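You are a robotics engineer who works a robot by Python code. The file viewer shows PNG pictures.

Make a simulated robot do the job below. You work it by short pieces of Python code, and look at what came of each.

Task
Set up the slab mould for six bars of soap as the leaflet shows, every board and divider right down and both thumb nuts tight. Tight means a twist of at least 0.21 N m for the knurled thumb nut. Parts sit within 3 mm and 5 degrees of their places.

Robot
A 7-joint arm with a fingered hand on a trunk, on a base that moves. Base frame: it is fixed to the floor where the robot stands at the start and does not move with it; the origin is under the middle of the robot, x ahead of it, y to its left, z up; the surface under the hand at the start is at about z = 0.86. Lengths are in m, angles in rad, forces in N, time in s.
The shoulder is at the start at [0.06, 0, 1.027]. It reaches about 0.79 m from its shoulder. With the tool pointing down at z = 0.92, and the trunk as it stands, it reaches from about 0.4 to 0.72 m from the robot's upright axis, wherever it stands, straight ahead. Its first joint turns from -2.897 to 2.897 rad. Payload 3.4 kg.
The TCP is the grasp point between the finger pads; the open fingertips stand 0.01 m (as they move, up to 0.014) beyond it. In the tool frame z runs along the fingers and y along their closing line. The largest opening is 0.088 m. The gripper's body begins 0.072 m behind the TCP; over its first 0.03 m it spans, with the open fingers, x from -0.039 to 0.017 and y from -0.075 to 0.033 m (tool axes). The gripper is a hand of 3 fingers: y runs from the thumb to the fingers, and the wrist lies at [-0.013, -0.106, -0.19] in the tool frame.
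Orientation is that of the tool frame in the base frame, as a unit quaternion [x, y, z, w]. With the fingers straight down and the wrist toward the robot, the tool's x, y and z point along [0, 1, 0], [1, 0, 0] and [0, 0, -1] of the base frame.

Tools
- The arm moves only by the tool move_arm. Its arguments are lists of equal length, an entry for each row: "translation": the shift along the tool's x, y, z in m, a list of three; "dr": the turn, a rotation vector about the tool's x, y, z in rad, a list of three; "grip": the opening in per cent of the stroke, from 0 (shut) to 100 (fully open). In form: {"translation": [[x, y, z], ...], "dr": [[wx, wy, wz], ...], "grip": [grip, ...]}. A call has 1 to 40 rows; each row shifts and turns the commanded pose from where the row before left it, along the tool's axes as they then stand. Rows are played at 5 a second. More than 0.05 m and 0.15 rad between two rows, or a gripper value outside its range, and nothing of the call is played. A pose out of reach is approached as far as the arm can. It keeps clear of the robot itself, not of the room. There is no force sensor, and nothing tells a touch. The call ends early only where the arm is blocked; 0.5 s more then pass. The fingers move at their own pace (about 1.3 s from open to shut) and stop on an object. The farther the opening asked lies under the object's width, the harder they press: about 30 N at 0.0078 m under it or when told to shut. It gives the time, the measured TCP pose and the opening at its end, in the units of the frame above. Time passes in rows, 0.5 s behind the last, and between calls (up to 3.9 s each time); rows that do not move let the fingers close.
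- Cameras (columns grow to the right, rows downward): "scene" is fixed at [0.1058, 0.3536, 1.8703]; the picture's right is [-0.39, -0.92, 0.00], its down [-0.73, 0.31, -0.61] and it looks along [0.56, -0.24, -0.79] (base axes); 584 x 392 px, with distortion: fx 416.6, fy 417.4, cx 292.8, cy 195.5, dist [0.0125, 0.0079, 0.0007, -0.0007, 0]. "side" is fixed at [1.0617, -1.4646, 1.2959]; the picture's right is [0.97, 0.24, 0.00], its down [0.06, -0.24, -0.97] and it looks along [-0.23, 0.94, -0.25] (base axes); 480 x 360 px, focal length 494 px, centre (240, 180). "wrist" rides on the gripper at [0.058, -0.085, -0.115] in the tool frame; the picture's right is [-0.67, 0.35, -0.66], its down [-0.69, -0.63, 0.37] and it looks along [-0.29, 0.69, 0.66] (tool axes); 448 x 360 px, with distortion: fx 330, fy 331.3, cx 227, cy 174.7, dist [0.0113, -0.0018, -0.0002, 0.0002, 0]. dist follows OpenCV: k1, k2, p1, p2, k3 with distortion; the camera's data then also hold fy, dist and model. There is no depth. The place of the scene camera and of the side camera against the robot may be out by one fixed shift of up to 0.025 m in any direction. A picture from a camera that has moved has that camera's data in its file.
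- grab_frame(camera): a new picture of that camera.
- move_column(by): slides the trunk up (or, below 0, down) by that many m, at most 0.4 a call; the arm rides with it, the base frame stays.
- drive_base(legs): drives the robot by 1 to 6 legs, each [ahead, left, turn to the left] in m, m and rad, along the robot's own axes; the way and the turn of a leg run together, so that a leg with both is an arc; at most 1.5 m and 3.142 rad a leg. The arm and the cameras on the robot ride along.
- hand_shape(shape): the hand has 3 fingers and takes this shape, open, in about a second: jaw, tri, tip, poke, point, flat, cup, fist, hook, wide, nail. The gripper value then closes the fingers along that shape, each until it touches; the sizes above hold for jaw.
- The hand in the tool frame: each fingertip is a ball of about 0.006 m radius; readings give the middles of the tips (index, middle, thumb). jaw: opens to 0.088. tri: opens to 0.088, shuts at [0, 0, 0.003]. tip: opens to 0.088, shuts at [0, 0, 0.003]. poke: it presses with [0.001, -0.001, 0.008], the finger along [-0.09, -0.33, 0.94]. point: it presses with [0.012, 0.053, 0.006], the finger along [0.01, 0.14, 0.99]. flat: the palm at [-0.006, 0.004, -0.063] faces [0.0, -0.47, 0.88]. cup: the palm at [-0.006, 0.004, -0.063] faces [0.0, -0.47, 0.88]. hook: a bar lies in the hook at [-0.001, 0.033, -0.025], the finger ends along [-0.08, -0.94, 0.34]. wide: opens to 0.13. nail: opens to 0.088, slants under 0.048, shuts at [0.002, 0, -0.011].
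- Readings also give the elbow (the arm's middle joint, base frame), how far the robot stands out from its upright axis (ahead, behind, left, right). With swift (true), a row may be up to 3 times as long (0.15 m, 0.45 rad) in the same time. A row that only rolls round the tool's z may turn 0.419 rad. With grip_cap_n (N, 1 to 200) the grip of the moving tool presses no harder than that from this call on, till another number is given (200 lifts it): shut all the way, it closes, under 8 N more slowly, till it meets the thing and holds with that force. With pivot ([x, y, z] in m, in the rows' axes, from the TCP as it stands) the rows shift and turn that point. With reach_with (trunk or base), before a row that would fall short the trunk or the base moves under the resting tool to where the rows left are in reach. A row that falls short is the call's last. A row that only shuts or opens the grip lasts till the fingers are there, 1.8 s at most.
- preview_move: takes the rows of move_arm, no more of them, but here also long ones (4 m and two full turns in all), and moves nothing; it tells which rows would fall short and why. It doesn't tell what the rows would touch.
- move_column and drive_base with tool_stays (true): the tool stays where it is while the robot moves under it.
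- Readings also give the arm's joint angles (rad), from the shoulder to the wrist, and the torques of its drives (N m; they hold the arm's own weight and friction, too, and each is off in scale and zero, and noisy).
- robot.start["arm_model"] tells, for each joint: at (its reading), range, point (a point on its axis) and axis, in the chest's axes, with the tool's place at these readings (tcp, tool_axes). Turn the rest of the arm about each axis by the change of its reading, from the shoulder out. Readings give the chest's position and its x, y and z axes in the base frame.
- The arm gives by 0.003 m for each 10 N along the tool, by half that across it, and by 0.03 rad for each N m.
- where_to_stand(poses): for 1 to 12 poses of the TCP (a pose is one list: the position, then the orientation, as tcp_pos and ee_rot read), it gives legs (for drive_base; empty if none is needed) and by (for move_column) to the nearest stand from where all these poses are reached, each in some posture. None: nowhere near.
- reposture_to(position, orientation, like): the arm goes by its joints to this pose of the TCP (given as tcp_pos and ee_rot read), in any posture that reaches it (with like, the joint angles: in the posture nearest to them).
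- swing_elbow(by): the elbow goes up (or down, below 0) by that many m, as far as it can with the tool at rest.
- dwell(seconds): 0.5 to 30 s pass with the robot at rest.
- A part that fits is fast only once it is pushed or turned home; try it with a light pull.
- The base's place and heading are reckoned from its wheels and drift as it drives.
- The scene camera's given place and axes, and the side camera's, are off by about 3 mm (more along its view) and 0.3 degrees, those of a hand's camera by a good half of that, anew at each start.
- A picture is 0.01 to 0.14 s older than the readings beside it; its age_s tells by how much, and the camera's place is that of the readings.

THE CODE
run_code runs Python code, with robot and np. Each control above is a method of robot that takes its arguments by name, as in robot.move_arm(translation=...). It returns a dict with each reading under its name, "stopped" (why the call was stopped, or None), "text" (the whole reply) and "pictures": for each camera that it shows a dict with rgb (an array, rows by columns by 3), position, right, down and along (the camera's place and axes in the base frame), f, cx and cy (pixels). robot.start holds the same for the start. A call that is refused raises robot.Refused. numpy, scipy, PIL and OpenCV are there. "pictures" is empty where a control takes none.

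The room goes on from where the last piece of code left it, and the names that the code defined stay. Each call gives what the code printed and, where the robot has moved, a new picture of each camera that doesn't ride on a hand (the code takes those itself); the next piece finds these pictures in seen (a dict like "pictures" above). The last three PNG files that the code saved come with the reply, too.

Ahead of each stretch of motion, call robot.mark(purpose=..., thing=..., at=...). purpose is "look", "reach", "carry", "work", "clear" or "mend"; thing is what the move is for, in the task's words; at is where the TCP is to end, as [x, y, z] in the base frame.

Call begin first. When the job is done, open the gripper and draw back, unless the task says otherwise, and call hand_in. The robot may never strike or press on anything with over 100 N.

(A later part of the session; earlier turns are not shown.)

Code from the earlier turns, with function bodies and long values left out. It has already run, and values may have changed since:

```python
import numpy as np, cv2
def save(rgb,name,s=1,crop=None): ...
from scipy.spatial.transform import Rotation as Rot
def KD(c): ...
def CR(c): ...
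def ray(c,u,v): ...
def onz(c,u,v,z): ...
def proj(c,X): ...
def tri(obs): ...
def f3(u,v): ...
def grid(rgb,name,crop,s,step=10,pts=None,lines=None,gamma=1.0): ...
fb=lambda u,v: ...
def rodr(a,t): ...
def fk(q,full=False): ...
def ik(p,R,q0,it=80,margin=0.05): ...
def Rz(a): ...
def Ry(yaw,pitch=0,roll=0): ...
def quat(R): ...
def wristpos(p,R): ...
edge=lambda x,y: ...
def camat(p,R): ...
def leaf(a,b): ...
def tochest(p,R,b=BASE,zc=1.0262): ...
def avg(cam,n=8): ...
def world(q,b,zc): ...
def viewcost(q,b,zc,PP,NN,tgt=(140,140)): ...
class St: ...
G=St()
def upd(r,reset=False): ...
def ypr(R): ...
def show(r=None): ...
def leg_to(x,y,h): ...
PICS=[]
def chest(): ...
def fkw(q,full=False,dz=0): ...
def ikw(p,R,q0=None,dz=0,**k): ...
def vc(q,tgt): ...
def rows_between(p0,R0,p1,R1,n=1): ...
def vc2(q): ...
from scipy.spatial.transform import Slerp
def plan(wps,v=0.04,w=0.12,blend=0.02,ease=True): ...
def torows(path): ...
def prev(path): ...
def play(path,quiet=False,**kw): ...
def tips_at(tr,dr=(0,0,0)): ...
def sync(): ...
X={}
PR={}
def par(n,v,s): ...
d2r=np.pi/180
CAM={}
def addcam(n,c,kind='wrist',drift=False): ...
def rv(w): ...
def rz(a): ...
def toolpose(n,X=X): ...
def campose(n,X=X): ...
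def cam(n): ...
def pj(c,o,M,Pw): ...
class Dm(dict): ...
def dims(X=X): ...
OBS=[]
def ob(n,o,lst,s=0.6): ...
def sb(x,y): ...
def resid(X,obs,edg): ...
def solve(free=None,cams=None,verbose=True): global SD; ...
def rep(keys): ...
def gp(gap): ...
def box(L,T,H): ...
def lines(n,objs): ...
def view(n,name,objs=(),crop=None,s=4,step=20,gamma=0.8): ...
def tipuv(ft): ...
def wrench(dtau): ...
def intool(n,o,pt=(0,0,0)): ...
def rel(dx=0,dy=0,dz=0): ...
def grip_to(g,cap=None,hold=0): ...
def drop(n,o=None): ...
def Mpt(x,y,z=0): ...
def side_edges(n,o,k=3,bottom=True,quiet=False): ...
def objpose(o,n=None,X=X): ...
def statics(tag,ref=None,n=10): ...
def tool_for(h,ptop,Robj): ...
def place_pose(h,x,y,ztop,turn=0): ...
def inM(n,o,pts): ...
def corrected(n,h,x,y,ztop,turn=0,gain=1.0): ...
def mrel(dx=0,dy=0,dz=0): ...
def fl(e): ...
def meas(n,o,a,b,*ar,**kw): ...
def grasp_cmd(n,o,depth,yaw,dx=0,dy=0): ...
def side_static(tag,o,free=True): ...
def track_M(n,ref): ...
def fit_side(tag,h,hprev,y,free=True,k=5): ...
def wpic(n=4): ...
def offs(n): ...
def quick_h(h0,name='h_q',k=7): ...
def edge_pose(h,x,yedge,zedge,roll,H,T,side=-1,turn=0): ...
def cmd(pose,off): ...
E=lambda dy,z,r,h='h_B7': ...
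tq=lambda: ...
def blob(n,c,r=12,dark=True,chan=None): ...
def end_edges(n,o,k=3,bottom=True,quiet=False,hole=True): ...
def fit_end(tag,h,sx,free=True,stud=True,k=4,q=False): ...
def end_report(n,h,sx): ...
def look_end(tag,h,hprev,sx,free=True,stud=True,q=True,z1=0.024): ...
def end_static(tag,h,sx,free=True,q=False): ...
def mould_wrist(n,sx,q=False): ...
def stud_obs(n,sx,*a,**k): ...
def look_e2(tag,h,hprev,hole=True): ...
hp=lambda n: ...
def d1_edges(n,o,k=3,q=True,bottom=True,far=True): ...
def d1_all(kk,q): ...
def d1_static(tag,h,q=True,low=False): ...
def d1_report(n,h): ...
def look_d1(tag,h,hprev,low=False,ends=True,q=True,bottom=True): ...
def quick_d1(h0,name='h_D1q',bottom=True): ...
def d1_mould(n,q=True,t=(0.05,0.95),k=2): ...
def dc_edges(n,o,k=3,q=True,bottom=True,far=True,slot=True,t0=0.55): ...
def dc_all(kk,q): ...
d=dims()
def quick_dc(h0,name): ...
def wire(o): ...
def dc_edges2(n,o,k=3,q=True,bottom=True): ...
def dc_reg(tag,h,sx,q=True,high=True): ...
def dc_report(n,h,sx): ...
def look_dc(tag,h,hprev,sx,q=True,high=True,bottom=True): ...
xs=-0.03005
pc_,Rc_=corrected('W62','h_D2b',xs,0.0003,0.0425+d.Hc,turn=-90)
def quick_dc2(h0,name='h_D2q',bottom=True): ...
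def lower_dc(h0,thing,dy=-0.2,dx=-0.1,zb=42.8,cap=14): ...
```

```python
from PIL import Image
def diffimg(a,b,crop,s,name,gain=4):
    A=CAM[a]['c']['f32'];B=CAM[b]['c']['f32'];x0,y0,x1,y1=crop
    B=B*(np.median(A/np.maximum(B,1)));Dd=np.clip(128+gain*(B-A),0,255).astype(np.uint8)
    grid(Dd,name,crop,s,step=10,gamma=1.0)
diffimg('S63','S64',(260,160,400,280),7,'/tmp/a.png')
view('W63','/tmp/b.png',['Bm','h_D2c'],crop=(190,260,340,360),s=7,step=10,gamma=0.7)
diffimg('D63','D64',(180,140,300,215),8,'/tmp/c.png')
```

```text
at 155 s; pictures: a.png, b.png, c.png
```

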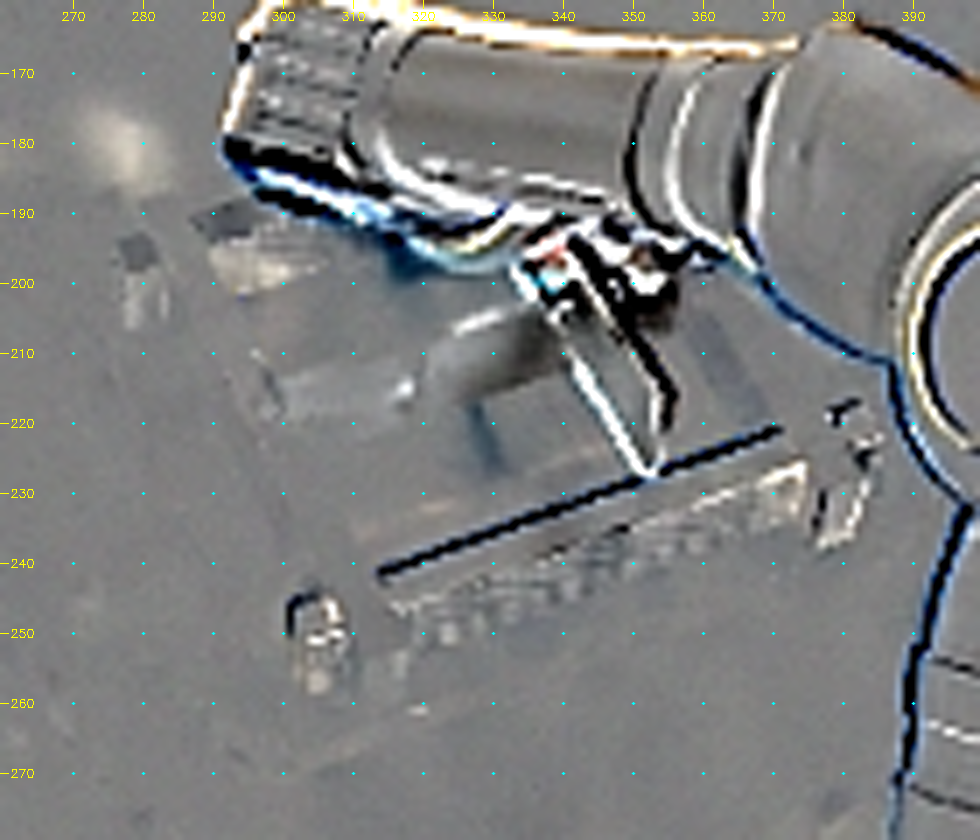

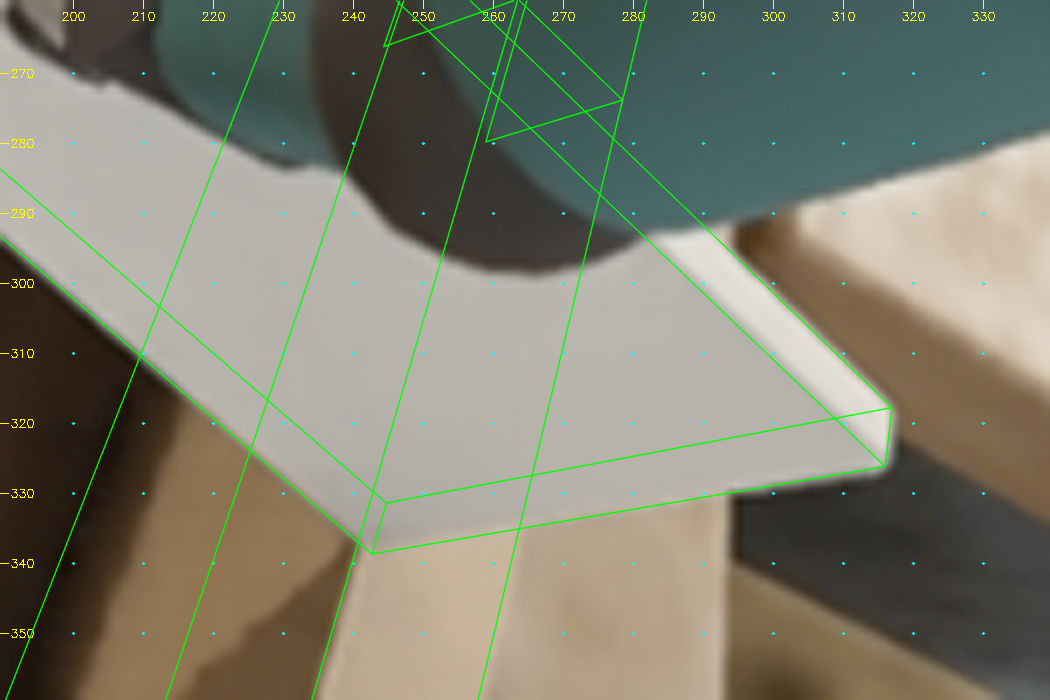

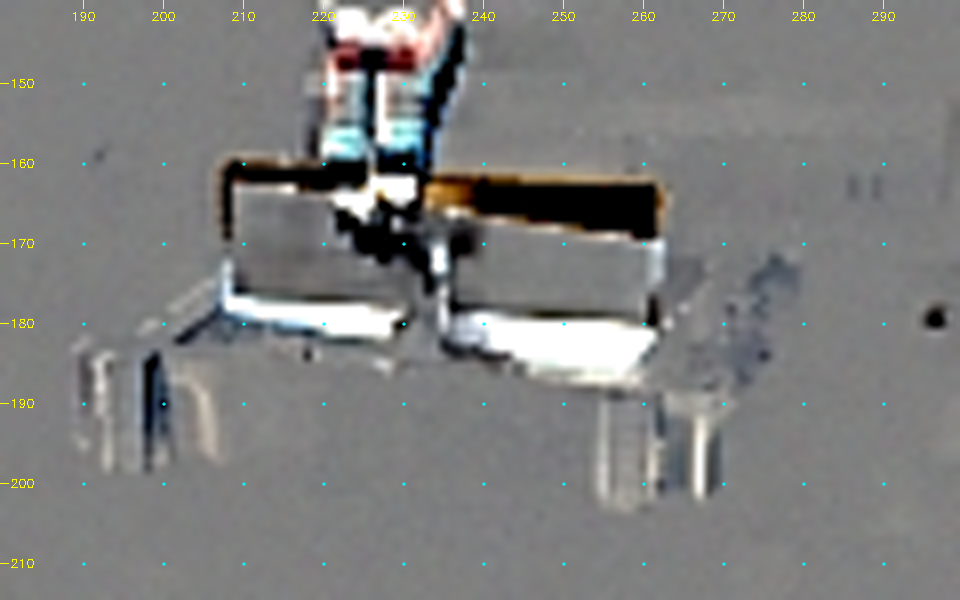

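```python
def dc_pose(h,x,ycorner,zcorner,tilt,end=-1,turn=-90):
    """bottom corner at object x=end*Lc/2 put at mould (x,ycorner,zcorner); tilt>0 lowers the +x end"""
    p,R=objpose('M');Ro=R@Rz(turn)@Rot.from_euler('y',tilt,degrees=True).as_matrix()
    top=Mpt(x,ycorner,zcorner)-Ro@np.array([end*d.Lc/2,0,-d.Hc]);return tool_for(h,top,Ro)
def rel_cmd(n,pose):
    p,R=toolpose(n);pc0,Rc0=CAM[n]['c']['cmd'];return pc0+(pose[0]-p),pose[1]@R.T@Rc0
w1=rel_cmd('W64',dc_pose('h_D2d',xs,0.0837,0.0395,2.4));w2=rel_cmd('W64',dc_pose('h_D2d',xs,0.0838,0.032,0))
print((w1[0]-G.pc)*1000,ypr(w1[1]),(w2[0]-G.pc)*1000,ypr(w2[1]))
robot.mark(purpose='mend',thing='first cross divider',at=w2[0].tolist())
path=plan([w1,w2],v=0.004,w=0.025,blend=0.0005)
if prev(path):
    play(path,grip_cap_n=14)
    look_dc('65','h_D2e','h_D2d',-1,high=False)
    view('W65','/tmp/a.png',['h_D2e'],s=2,step=40)
    view('D65','/tmp/b.png',['h_D2e'],crop=(180,130,300,215),s=8,step=10)
    diffimg('S63','S65',(260,160,400,280),7,'/tmp/c.png')
```

```text
[ 1.1427 -0.6617  3.452 ] [-90.2523  -4.2054   3.3665] [-0.7132 -0.6245 -1.2431] [-90.4295  -4.2393   5.7728]
5 rows: every row is in reach
fingertips at the last pose, as now bent (base frame): [[0.696, -0.056, 0.953], [0.682, -0.056, 0.952], [0.691, -0.044, 0.953]]
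t 156.8 stop None tcp [ 0.6929 -0.0525  0.9569] err mm [ 0.2493 -1.536   0.5219] ZYX [-90.6637  -3.9831   5.8739] roterr deg [ 0.2552 -0.1033 -0.227 ] gap 0.001
  q [ 0.988  0.716  0.88   1.812 -1.395  1.281  2.353] tau [0.3, -9.43, 2.32, -4.22, -0.46, 0.19, 0.14] chest [0.196, 0.0799, 1.1151] elbow [0.4124, -0.0199, 1.2955]
rms 0.98 n 89 it 1
h_D2e [17.52, 0.89, -6.59, 4.87, -3.26, 0.43] ± [0.12, 0.1, 0.13, 0.11, 0.13, 0.09]
p_W65 [-0.64, 1.1, 0.26, -0.01, -0.03, -0.1] ± [0.12, 0.42, 0.4, 0.12, 0.09, 0.1]
long slot top/floor [[-30.05   0.56  51.98]
 [-30.05   0.56  26.39]]
cross: bottom, slot ceiling, top, +end, -end
 [[  0.18  -0.62  32.96]
 [ -0.23   0.52  58.62]
 [ -0.65   1.65  84.  ]
 [  0.77 -84.4   36.71]
 [ -0.4   83.16  29.21]]
(array([-0.0006,  0.0003,  0.0009]), array([ 0.0046, -0.0009, -0.0035]))
at 157 s; pictures: scene, side, a.png, b.png, c.png
```

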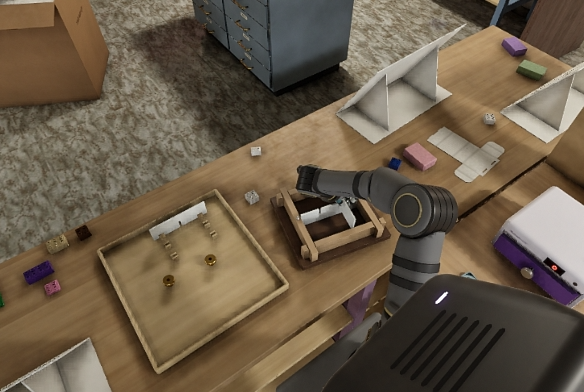

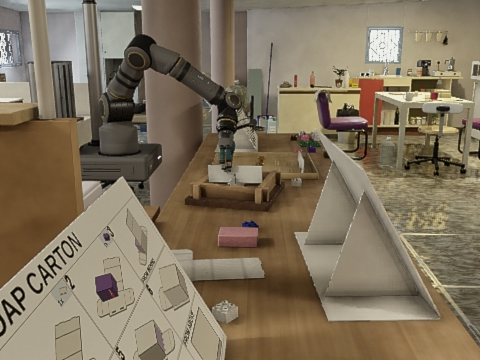

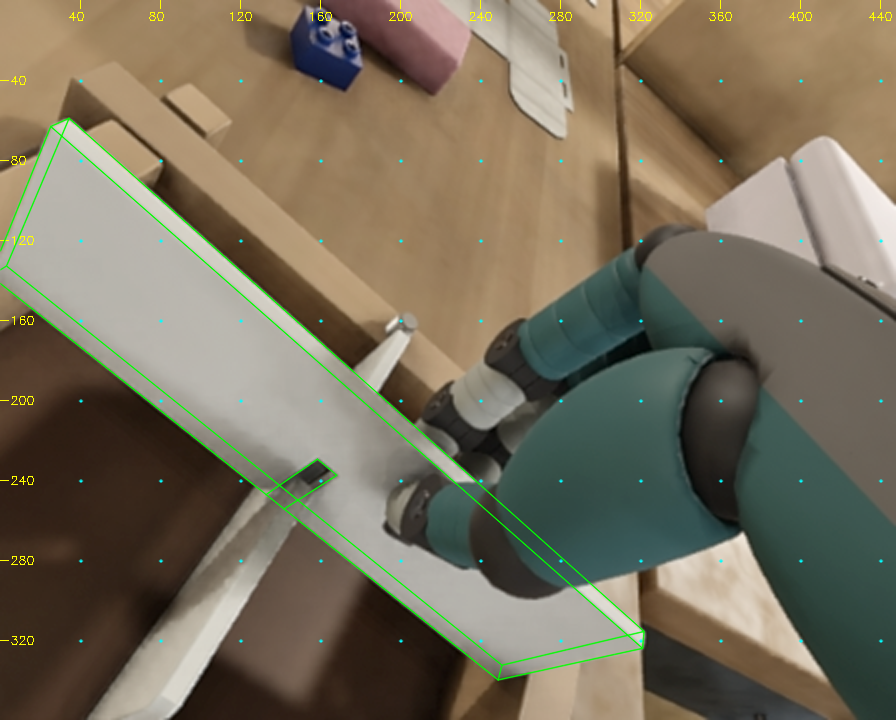

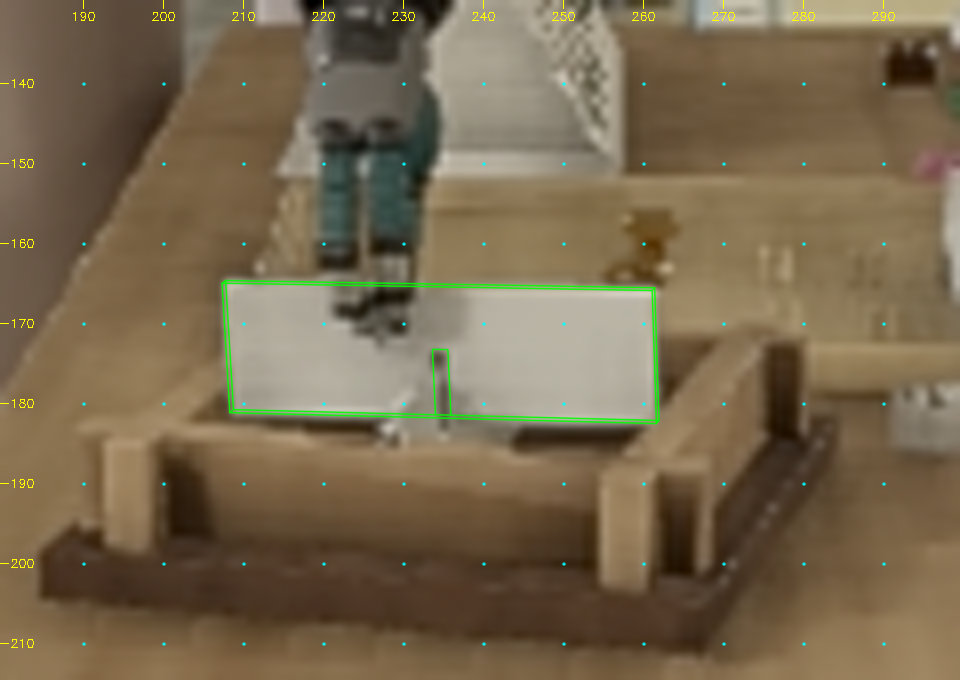

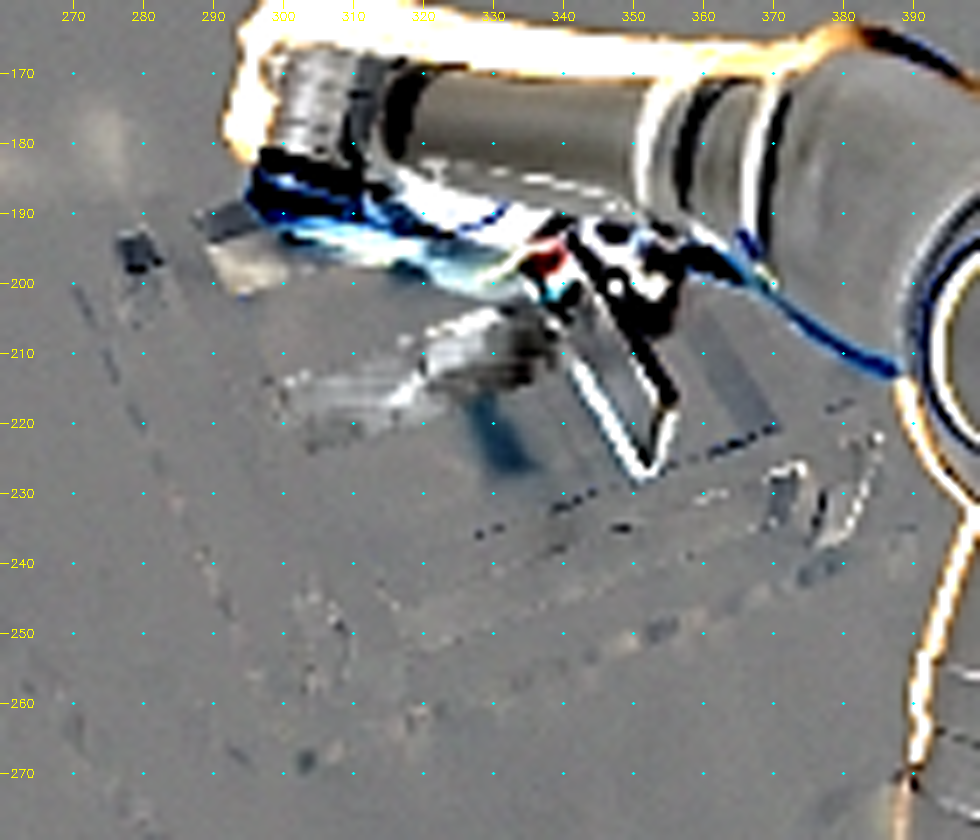

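```python
pc_,Rc_=corrected('W65','h_D2e',xs,0.0002,0.029+d.Hc,turn=-90,gain=0.95);print((pc_-G.pc)*1000,ypr(Rc_))
robot.mark(purpose='carry',thing='first cross divider',at=(pc_+[0,0,-0.029]).tolist())
t0=tq()
play(plan([(pc_,Rc_),(pc_+[0,0,-0.008],Rc_)],v=0.004,w=0.025,blend=0.0005),grip_cap_n=14);print(wrench(tq()-t0).round(1))
look_dc('66','h_D2f','h_D2e',-1,high=False)
view('W66','/tmp/a.png',['h_D2f'],s=2,step=40)
view('D66','/tmp/b.png',['h_D2f'],crop=(180,130,300,215),s=8,step=10)
```

```text
[ 1.11    0.616  -3.1491] [-90.6299  -5.0888   3.3251]
t 158.8 stop None tcp [ 0.6931 -0.0499  0.9445] err mm [-0.6606  0.448  -0.729 ] ZYX [-90.8266  -4.5608   3.4731] roterr deg [ 0.526  -0.1541 -0.1842] gap 0.001
  q [ 0.939  0.766  0.846  1.766 -1.395  1.321  2.34 ] tau [-0.73, -9.12, 2.95, -4.16, -0.19, 0.06, 0.1] chest [0.1961, 0.0797, 1.1151] elbow [0.4168, -0.0179, 1.287]
[-2.2 -2.3  0.4  0.2 -0.5  0.3]
rms 1.3 n 90 it 2
h_D2f [17.42, 1.1, -6.58, 4.02, -2.56, 0.63] ± [0.12, 0.11, 0.14, 0.12, 0.14, 0.09]
p_W66 [0.63, 1.3, 1.71, -0.03, -0.09, -0.11] ± [0.14, 0.42, 0.4, 0.12, 0.09, 0.1]
long slot top/floor [[-30.05   0.56  51.98]
 [-30.05   0.56  26.39]]
cross: bottom, slot ceiling, top, +end, -end
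 [[  0.53  -0.48  21.62]
 [  0.8   -0.06  47.31]
 [  1.07   0.36  72.71]
 [  0.08 -84.33  23.01]
 [  0.98  83.38  20.24]]
(array([-0.0006,  0.0016,  0.0014]), array([ 0.0078, -0.0029, -0.006 ]))
at 159 s; pictures: scene, side, a.png, b.png
```

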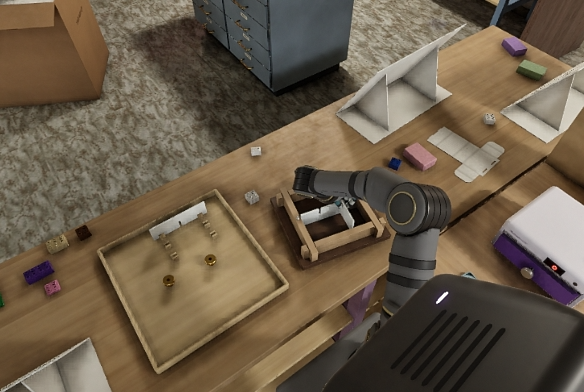

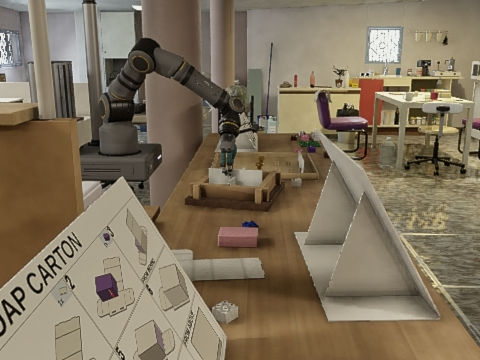

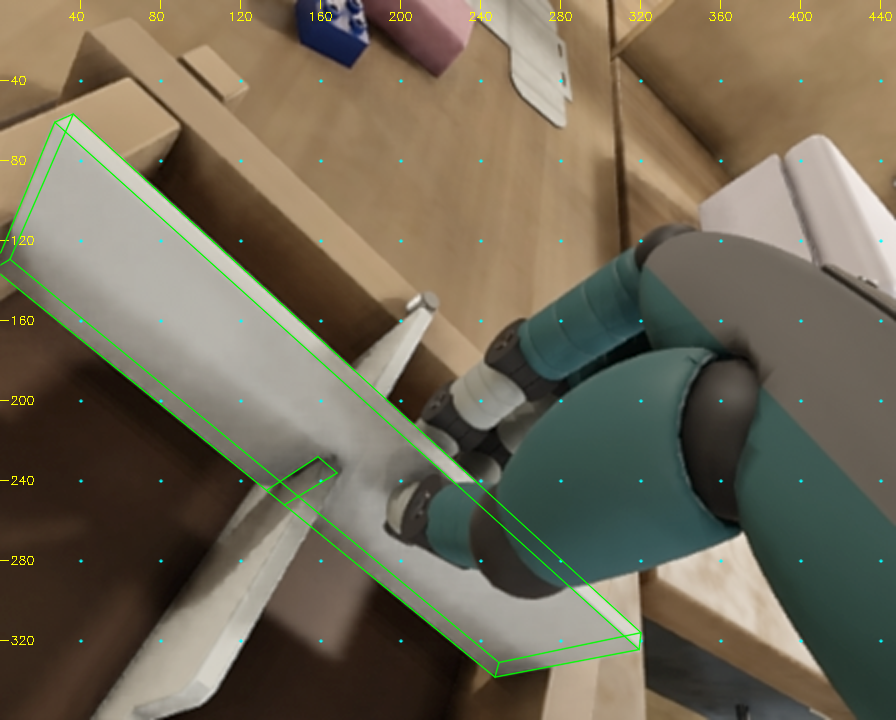

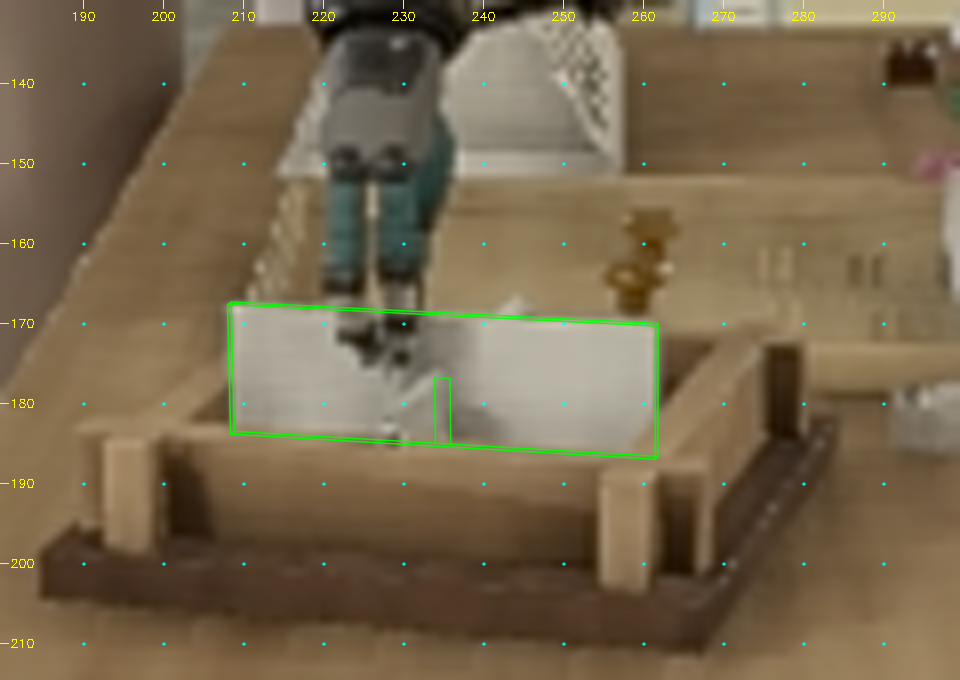

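```python
pc_,Rc_=corrected('W66','h_D2f',xs+0.0002,0.0002,0.015+d.Hc,turn=-90,gain=0.8);print((pc_-G.pc)*1000,ypr(Rc_))
pe=pc_+[0,0,-0.0168]
robot.mark(purpose='work',thing='first cross divider',at=pe.tolist())
t0=tq()
play(plan([(pc_,Rc_),(pe,Rc_)],v=0.006,w=0.025,blend=0.0005),grip_cap_n=14);print(wrench(tq()-t0).round(1))
look_dc('67','h_D2g','h_D2f',-1,high=False)
view('W67','/tmp/a.png',['h_D2g'],s=2,step=40)
view('D67','/tmp/b.png',['h_D2g'],crop=(180,130,300,215),s=8,step=10)
view('S67','/tmp/c.png',[],crop=(300,170,390,250),s=10,step=10)
```

```text
[ 0.0164 -0.8845 -6.3282] [-90.317   -4.5977   2.5737]
t 160.5 stop None tcp [ 0.6936 -0.0511  0.9245] err mm [-0.177   0.1325  2.3992] ZYX [-90.3372  -4.4632   2.7656] roterr deg [ 0.1335 -0.1921 -0.0051] gap 0.0011
  q [ 0.93   0.829  0.833  1.756 -1.443  1.316  2.363] tau [-0.55, -6.45, 1.9, -2.81, 0.38, -0.17, 0.05] chest [0.1956, 0.0805, 1.1157] elbow [0.429, -0.024, 1.2749]
[-0.3  0.1  6.3  0.1 -0.2  0.1]
rms 1.06 n 86 it 1
h_D2g [17.28, 0.98, -7.47, 4.8, -2.73, 0.33] ± [0.13, 0.11, 0.15, 0.12, 0.14, 0.1]
p_W67 [0.16, 0.72, 0.98, -0.04, -0.06, -0.14] ± [0.15, 0.43, 0.39, 0.12, 0.09, 0.1]
long slot top/floor [[-30.05   0.56  51.98]
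 [-30.05   0.56  26.39]]
cross: bottom, slot ceiling, top, +end, -end
 [[  0.87   0.09   1.65]
 [  0.71   0.11  27.34]
 [  0.56   0.14  52.74]
 [  1.59 -83.77   1.73]
 [  0.15  83.95   1.57]]
(array([-0.0003,  0.0017,  0.0039]), array([ 0.0024, -0.0036, -0.002 ]))
at 160 s; pictures: scene, side, a.png, b.png, c.png
```

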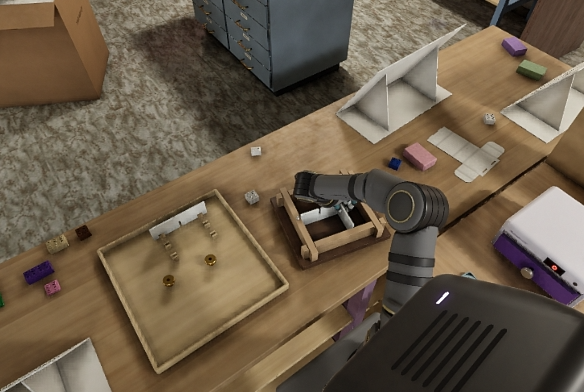

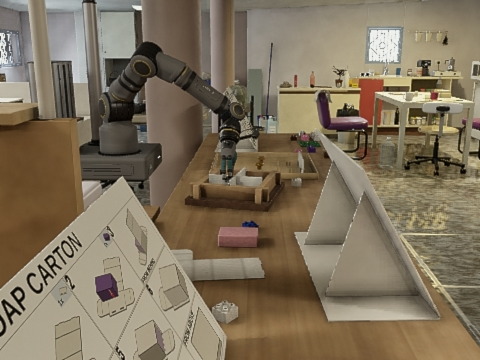

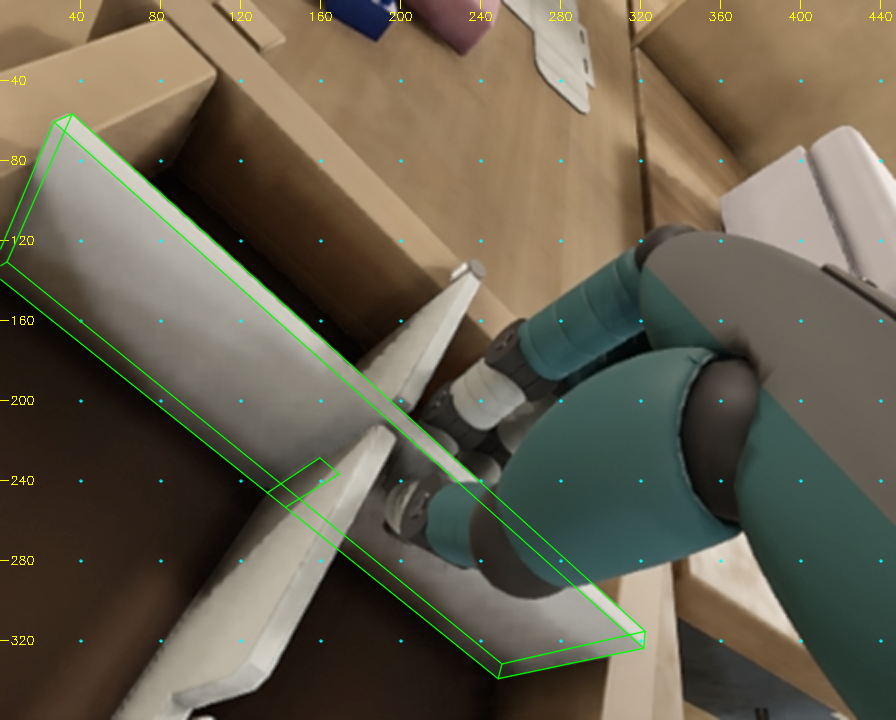

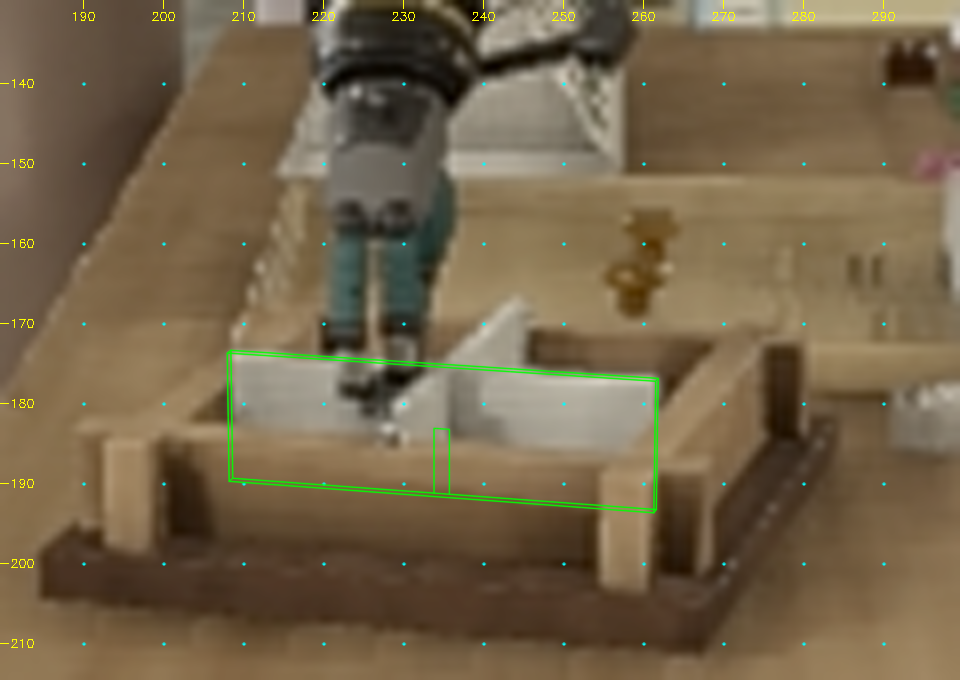

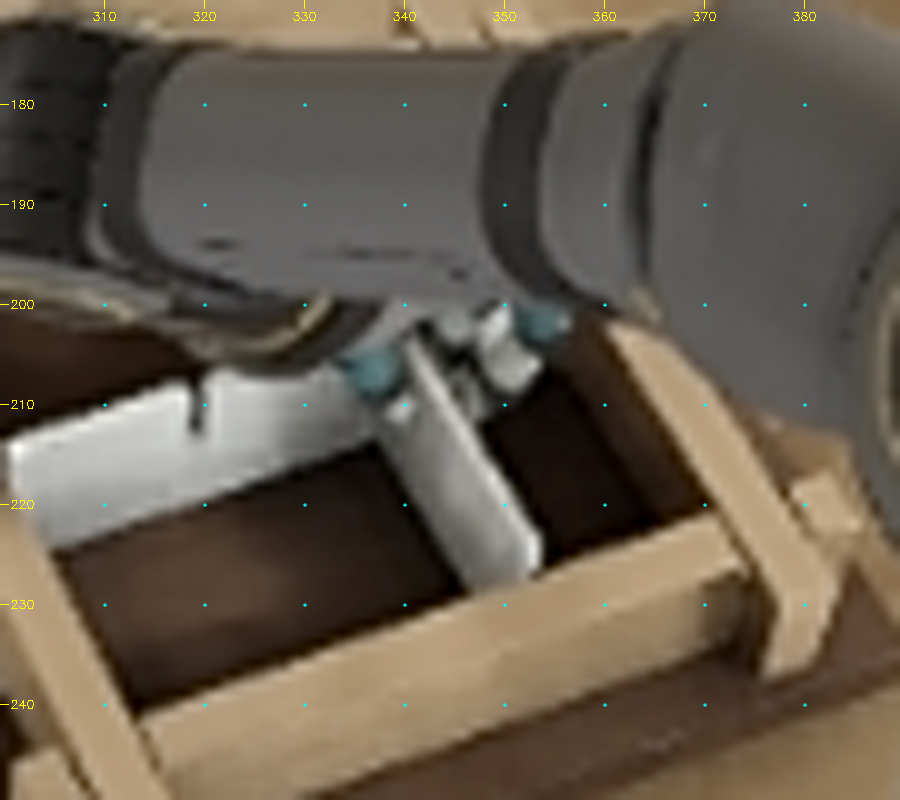

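```python
g2=gp(0.016)
pa=G.pc+[0,0,0.0028];up=pa+[0,0,0.04]
robot.mark(purpose='clear',thing='first cross divider',at=up.tolist())
play([(pa,G.Rc,0),(pa,G.Rc,g2)],grip_cap_n=14)
addcam('W68',wpic(6))
Rt2=Ry(np.degrees(X['D3'][3])-90);pD=X['D3'][:3]+[-0.001,-0.0005,0.022]+Rt2@[-0.020,0,0]
path=plan([(up,G.Rc,g2,0.02),(pD+[-0.012,-0.03,0.03],Rt2,g2),(pD,Rt2,g2,0.025)],v=0.045,w=0.14)
if prev(path+[(pD+[0,0,-0.032],Rt2,g2)]):
    robot.mark(purpose='reach',thing='second cross divider',at=pD.tolist())
    play(path)
    n='W69';addcam(n,wpic(6));statics('69',n);PR['p_'+n]=(np.zeros(6),np.array([0.0012]*3+[0.1*d2r]*3))
    for kk in (6,3,2): dc_edges(n,'D3',k=kk);solve(['p_'+n,'D3'],[n,'W59','W49','W50','W51','W52','W28','W36','S57'],kk==2)
    rep(['p_'+n,'D3']);print(intool(n,'D3'))
    view(n,'/tmp/a.png',['D3'],s=2,step=40)
    view('D69','/tmp/b.png',[],crop=(180,140,300,215),s=8,step=10)
    view('W68','/tmp/c.png',[],s=2,step=40)
```

```text
t 161.8 stop None tcp [ 0.6935 -0.0512  0.9246] err mm [-0.277   0.0325 -0.3008] ZYX [-90.4405  -4.347    2.5398] roterr deg [ 0.2509  0.032  -0.1262] gap 0.0156
  q [ 0.932  0.826  0.833  1.758 -1.438  1.314  2.358] tau [-0.18, -9.5, 2.62, -3.83, -0.26, 0.32, 0.1] chest [0.1962, 0.0811, 1.1157] elbow [0.4279, -0.0244, 1.2747]
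20 rows: every row is in reach
fingertips at the last pose, as now bent (base frame): [[0.875, 0.369, 0.906], [0.878, 0.354, 0.905], [0.848, 0.358, 0.907]]
t 166.1 stop None tcp [0.8617 0.3638 0.9402] err mm [-0.5641  2.7021  0.2933] ZYX [12.1794  0.2332  0.1064] roterr deg [ 0.0548  0.2504 -0.0082] gap 0.016
  q [ 0.131  1.36   1.114  0.714 -1.464  0.902  0.663] tau [-0.45, -13.31, 2.63, -3.49, -0.16, -0.42, 0.14] chest [0.1964, 0.0806, 1.114] elbow [0.5084, 0.146, 1.1518]
rms 0.74 n 686 it 1
p_W69 [0.66, -0.75, -0.13, 0.01, 0.01, -0.01] ± [0.31, 0.16, 0.46, 0.09, 0.1, 0.08]
D3 [859.01, 381.15, 917.92, 102.19, 0.24, -0.0] ± [0.15, 0.06, 0.12, 0.09, 0.16, 0.03]
[18.5741 -0.1721 22.4845]
at 166 s; pictures: scene, side, a.png, b.png, c.png
```

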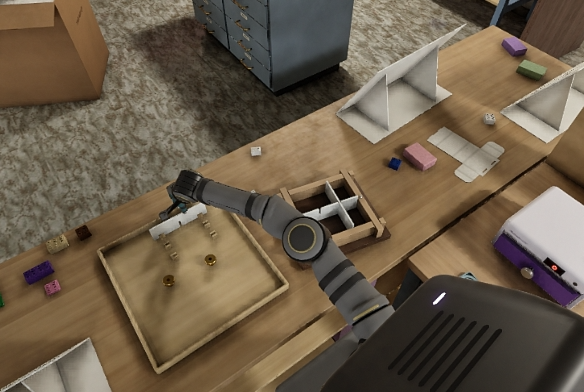

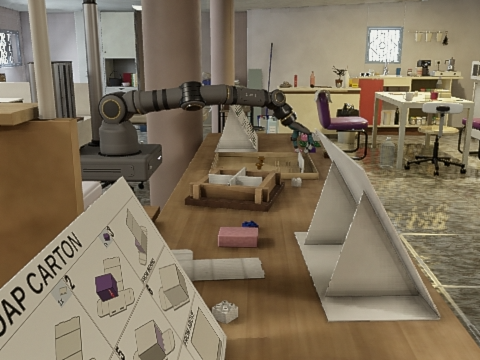

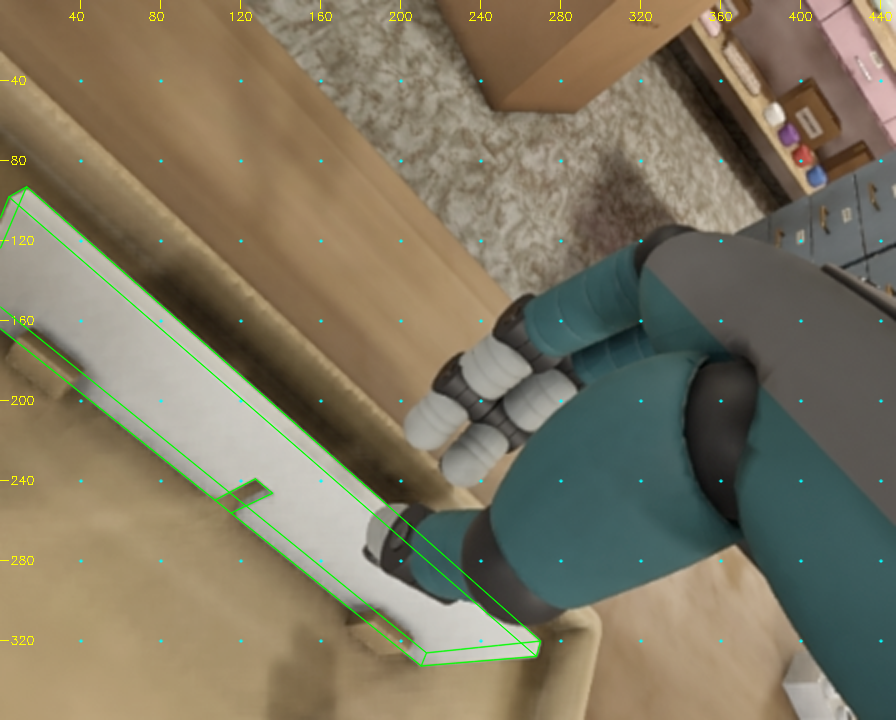

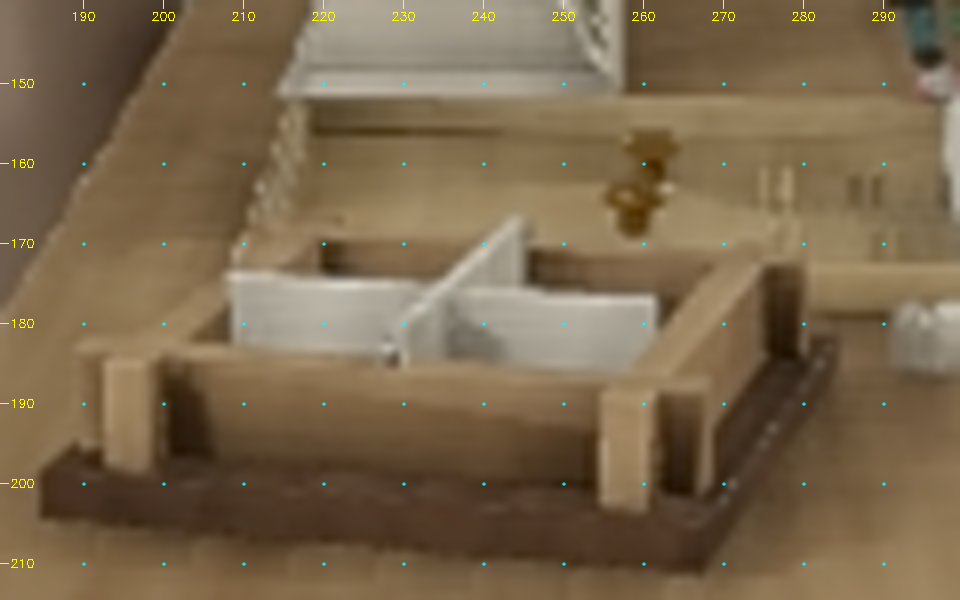

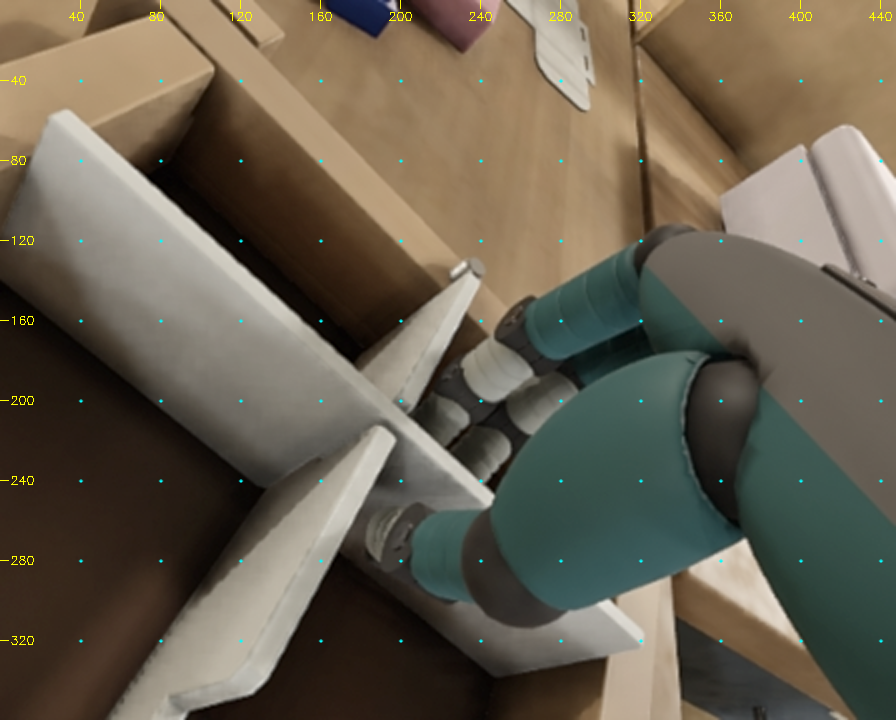

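```python
n='W69'
pg,Rg=grasp_cmd(n,'D3',0.009,np.degrees(X['D3'][3])-90,dx=-0.0195,dy=0.0)
robot.mark(purpose='reach',thing='second cross divider',at=pg.tolist())
play(plan([(pg+[0,0,0.02],Rg),(pg,Rg)],v=0.012,blend=0.005))
n='W70';addcam(n,wpic(6));PR['p_'+n]=(np.zeros(6),np.array([0.0012]*3+[0.1*d2r]*3))
for kk in (6,3): dc_edges(n,'D3',k=kk);solve(['p_'+n],[n])
v=intool(n,'D3');print(v);rep(['p_'+n])
if abs(v[1])<3:
    p1=rel(min(0,v[0]-19),v[1]+0.3,0)
    play([(p1,G.Rc,gp(0.012)),(p1,G.Rc,0)],grip_cap_n=14)
    n='W71';addcam(n,wpic(6));par('h_D3',np.r_[max(v[0],19)/1000,-0.0003,v[2]/1000,0,0,0],[0.0015,0.0015,0.0015,0.05,0.05,0.05])
    for kk in (8,4,2): dc_edges(n,'h_D3',k=kk);solve(['h_D3'],[n],kk==2)
    rep(['h_D3']);view(n,'/tmp/a.png',['h_D3'],s=2,step=40)
else: view(n,'/tmp/a.png',['D3'],s=2,step=40)
```

```text
t 167.6 stop None tcp [0.8631 0.3593 0.9088] err mm [ 0.8622 -0.8921  0.3391] ZYX [12.1794 -0.2332 -0.1064] roterr deg [ 0.0166 -0.0262 -0.1163] gap 0.016
  q [ 0.134  1.398  1.068  0.733 -1.485  0.84   0.705] tau [0.31, -14.06, 2.71, -3.35, -0.11, -0.4, 0.09] chest [0.1964, 0.0807, 1.114] elbow [0.512, 0.1432, 1.1413]
rms 3.05 n 33 it 4
rms 0.45 n 36 it 1
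[20.4907 -0.3679 -7.9756]
p_W70 [0.15, 1.03, 0.85, 0.04, -0.05, -0.0] ± [0.07, 0.08, 0.13, 0.09, 0.07, 0.06]
t 169.9 stop None tcp [0.8634 0.3611 0.9103] err mm [1.2286 0.9223 1.8393] ZYX [12.1797 -0.3051 -0.1956] roterr deg [-0.0553 -0.1154 -0.1164] gap 0.0008
  q [ 0.138  1.393  1.066  0.744 -1.487  0.838  0.71 ] tau [0.32, -14.57, 3.07, -3.15, -0.06, -0.3, 0.15] chest [0.1964, 0.0807, 1.114] elbow [0.5104, 0.1422, 1.1398]
rms 0.8 n 38 it 1
h_D3 [20.43, 1.14, -8.63, 2.08, 0.36, 0.52] ± [0.15, 0.11, 0.14, 0.14, 0.18, 0.1]
at 170 s; pictures: scene, side, a.png
```

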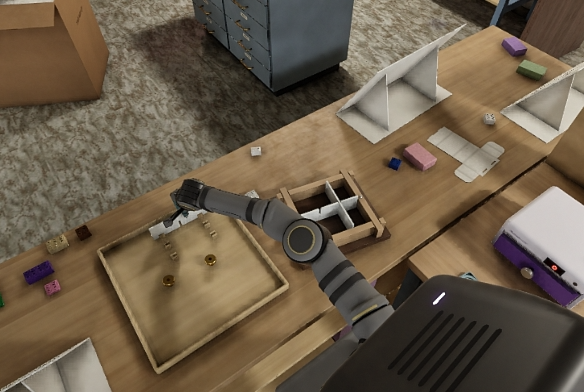

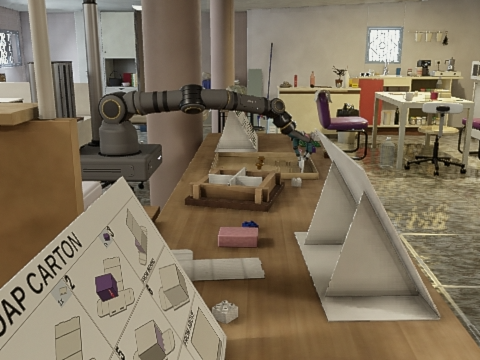

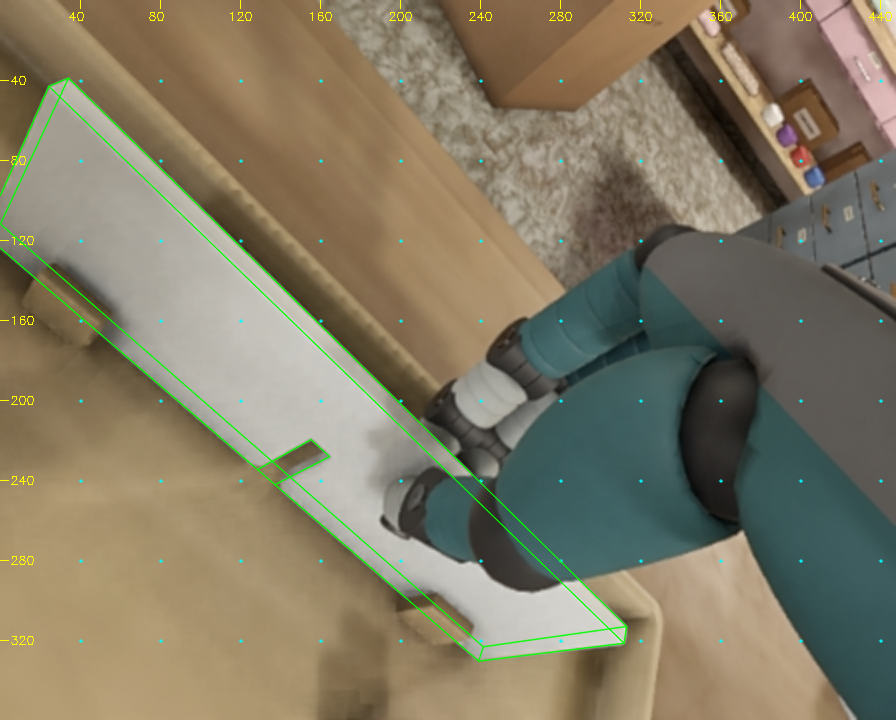

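```python
xs2=0.03055
ph,Rh=place_pose('h_D3',xs2,0,0.060+d.Hc,turn=-90)
up=G.pc+[0,0,0.03]
robot.mark(purpose='carry',thing='second cross divider',at=ph.tolist())
play(plan([(up,G.Rc)],v=0.015),grip_cap_n=14)
dv=quick_dc('h_D3','h_D3a')
if abs(dv[2])<3 and np.abs(dv[3:]).max()<4:
    ph,Rh=place_pose('h_D3a',xs2,0,0.060+d.Hc,turn=-90);ph=ph-[-0.0003,0.0006,0];print(ph,ypr(Rh))
    Rm=Slerp([0,1],Rot.from_matrix([G.Rc,Rh]))([0.08,0.97]).as_matrix()
    path=plan([(np.r_[G.pc[:2]+[-0.018,-0.03],1.0],Rm[0],0,0.03),(np.r_[ph[0]+0.003,ph[1]+0.01,1.0],Rm[1]),(ph,Rh,0,0.02)],v=0.04,w=0.11)
    if prev(path):
        play(path,grip_cap_n=14)
        look_dc('72','h_D3b','h_D3a',1,q=False)
        view('W72','/tmp/a.png',['h_D3b','D1m','Am','Bm'],s=2,step=40)
        view('D72','/tmp/b.png',['h_D3b'],crop=(180,130,300,215),s=8,step=10)
        view('S72','/tmp/c.png',['h_D3b'],crop=(260,160,400,280),s=7,step=10)
else: grid(PICS[-1]['rgb'],'/tmp/a.png',(0,0,448,360),2,step=40)
```

```text
t 171.4 stop None tcp [0.8619 0.3604 0.9412] err mm [-0.2714  0.2223  2.7393] ZYX [12.1797 -0.3051 -0.1956] roterr deg [-0.0553 -0.1154 -0.1164] gap 0.0008
  q [ 0.143  1.339  1.08   0.749 -1.45   0.883  0.682] tau [-0.38, -13.54, 3.19, -3.45, 0.01, -0.31, 0.07] chest [0.1964, 0.0807, 1.114] elbow [0.5065, 0.1432, 1.1568]
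rms 0.39 n 45 it 0
shift in hand [0.11 1.47 0.38] [ 1.65 -0.76  2.95]
h_D3a [20.53, 2.62, -8.25, 3.73, -0.4, 3.47] ± [0.13, 0.1, 0.12, 0.12, 0.12, 0.08]
[0.6914 0.0107 0.9842] [-87.6878  -3.7402   0.2922]
19 rows: every row is in reach
fingertips at the last pose, as now bent (base frame): [[0.695, 0.005, 0.981], [0.682, 0.004, 0.981], [0.691, 0.017, 0.982]]
t 176.4 stop None tcp [0.6914 0.0103 0.984 ] err mm [-0.047  -0.3624 -0.215 ] ZYX [-87.7147  -3.5602   0.2731] roterr deg [ 0.1791  0.0263 -0.0281] gap 0.0007
  q [ 0.853  0.703  0.927  1.731 -1.265  1.443  2.264] tau [-0.54, -8.61, 2.38, -4.69, -0.4, 0.36, 0.11] chest [0.1971, 0.0798, 1.1141] elbow [0.4186, 0.0027, 1.3014]
W72 h_D3b -Lc/2,-Td/2,0 | Lc/2,-Td/2,0 [0.2, 0.3, 0.4, 0.1, 0.2, 0.2, 0.0, -0.0, -0.0, -0.2, -0.6, -1.9, 1.7]
W72 h_D3b -Lc/2,-Td/2,0 | Lc/2,-Td/2,0 [-0.7]
W72 h_D3b Lc/2,Td/2,-Hc | Lc/2,Td/2,0 [2.0, 1.6, 0.7, 0.0, -0.9, -1.2]
W72 h_D3b -Lc/2,Td/2,-Hc | -Lc/2,Td/2,0 [-1.0, -0.6, -0.4, -0.4, 0.1, 0.6, 0.6, 0.8]
W72 h_D3b Wc/2,Td/2,-Hc | Wc/2,Td/2,-Hc+Dc [-0.1, -0.2]
W72 h_D3b -Wc/2,-Td/2,-Hc | -Wc/2,-Td/2,-Hc+Dc [-0.1, -0.2, -0.3]
W72 h_D3b -Lc/2,Td/2,-Hc | Lc/2,Td/2,-Hc [0.0, -0.0, -0.2, -0.2, -0.4, -0.6, -0.8, -0.9]
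W72 h_D3b -Lc/2,Td/2,-Hc | Lc/2,Td/2,-Hc [1.2, 1.1, 0.9]
W72 D1m -Ld/2,Td/2,0 | Ld/2,Td/2,0 [0.2, 0.2, 0.1, 0.1, 0.0, -0.0, -0.1, -0.2]
W72 M -Lsl/2,-Td/2-0.0003,0 | Lsl/2,-Td/2-0.0003,0 [0.2, 0.1, 0.0, 0.1, 0.0, 0.1, -0.1, -2.1]
W72 D1m 1*Nd-Wd/2,Td/2,0 | 1*Nd-Wd/2,Td/2,-Dsl [-0.2, -0.3, -0.3]
W72 D1m 1*Nd-Wd/2,-Td/2,0 | 1*Nd-Wd/2,-Td/2,-Dsl [0.2, 0.2, 0.2, 0.5, 0.3]
S72 D1m -1*Nd,Td/2,-0.004 | -1*Nd,Td/2,-Dsl [0.9, 0.0, -1.0]
S72 D1m -Ld/2,-Td/2,0 | Ld/2,-Td/2,0 [-0.0, -1.6, 0.4, 0.5]
S72 h_D3b -Lc/2,-Td/2,0 | Lc/2,-Td/2,0 [-0.5, -0.4, -0.6]
S72 h_D3b -Lc/2,Td/2,-Hc | Lc/2,Td/2,-Hc [0.4, 0.4, 0.2, 0.3]
D72 h_D3b -Lc/2,Td/2,0 | Lc/2,Td/2,0 [0.2, 0.1, 0.2, 0.5, 0.3]
D72 h_D3b -Lc/2,Td/2,0 | Lc/2,Td/2,0 [-0.9, -0.9, -0.1]
D72 h_D3b -Lc/2,-Td/2,-Hc | -Lc/2,-Td/2,0 [0.2, -0.1, 0.0, 0.6]
D72 h_D3b Lc/2,Td/2,-Hc | Lc/2,Td/2,0 [-0.5, -0.2, 0.2, 0.2]
rms 1.66 n 98 it 4
h_D3b [19.94, 3.27, -10.11, 6.78, -0.64, 3.28] ± [0.13, 0.13, 0.14, 0.14, 0.17, 0.1]
p_W72 [0.27, -0.38, -2.06, -0.04, 0.09, -0.13] ± [0.15, 0.32, 0.42, 0.12, 0.09, 0.1]
long slot top/floor [[30.55  0.45 51.98]
 [30.55  0.45 26.39]]
cross: bottom, slot ceiling, top, +end, -end
 [[  1.6    0.18  59.79]
 [  0.16  -0.05  85.44]
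 [ -1.27  -0.28 110.8 ]
 [  1.59 -83.69  59.04]
 [  1.62  84.04  60.54]]
(array([ 0.0005, -0.    , -0.0021]), array([ 0.0033,  0.0031, -0.0037]))
at 176 s; pictures: scene, side, a.png, b.png, c.png
```

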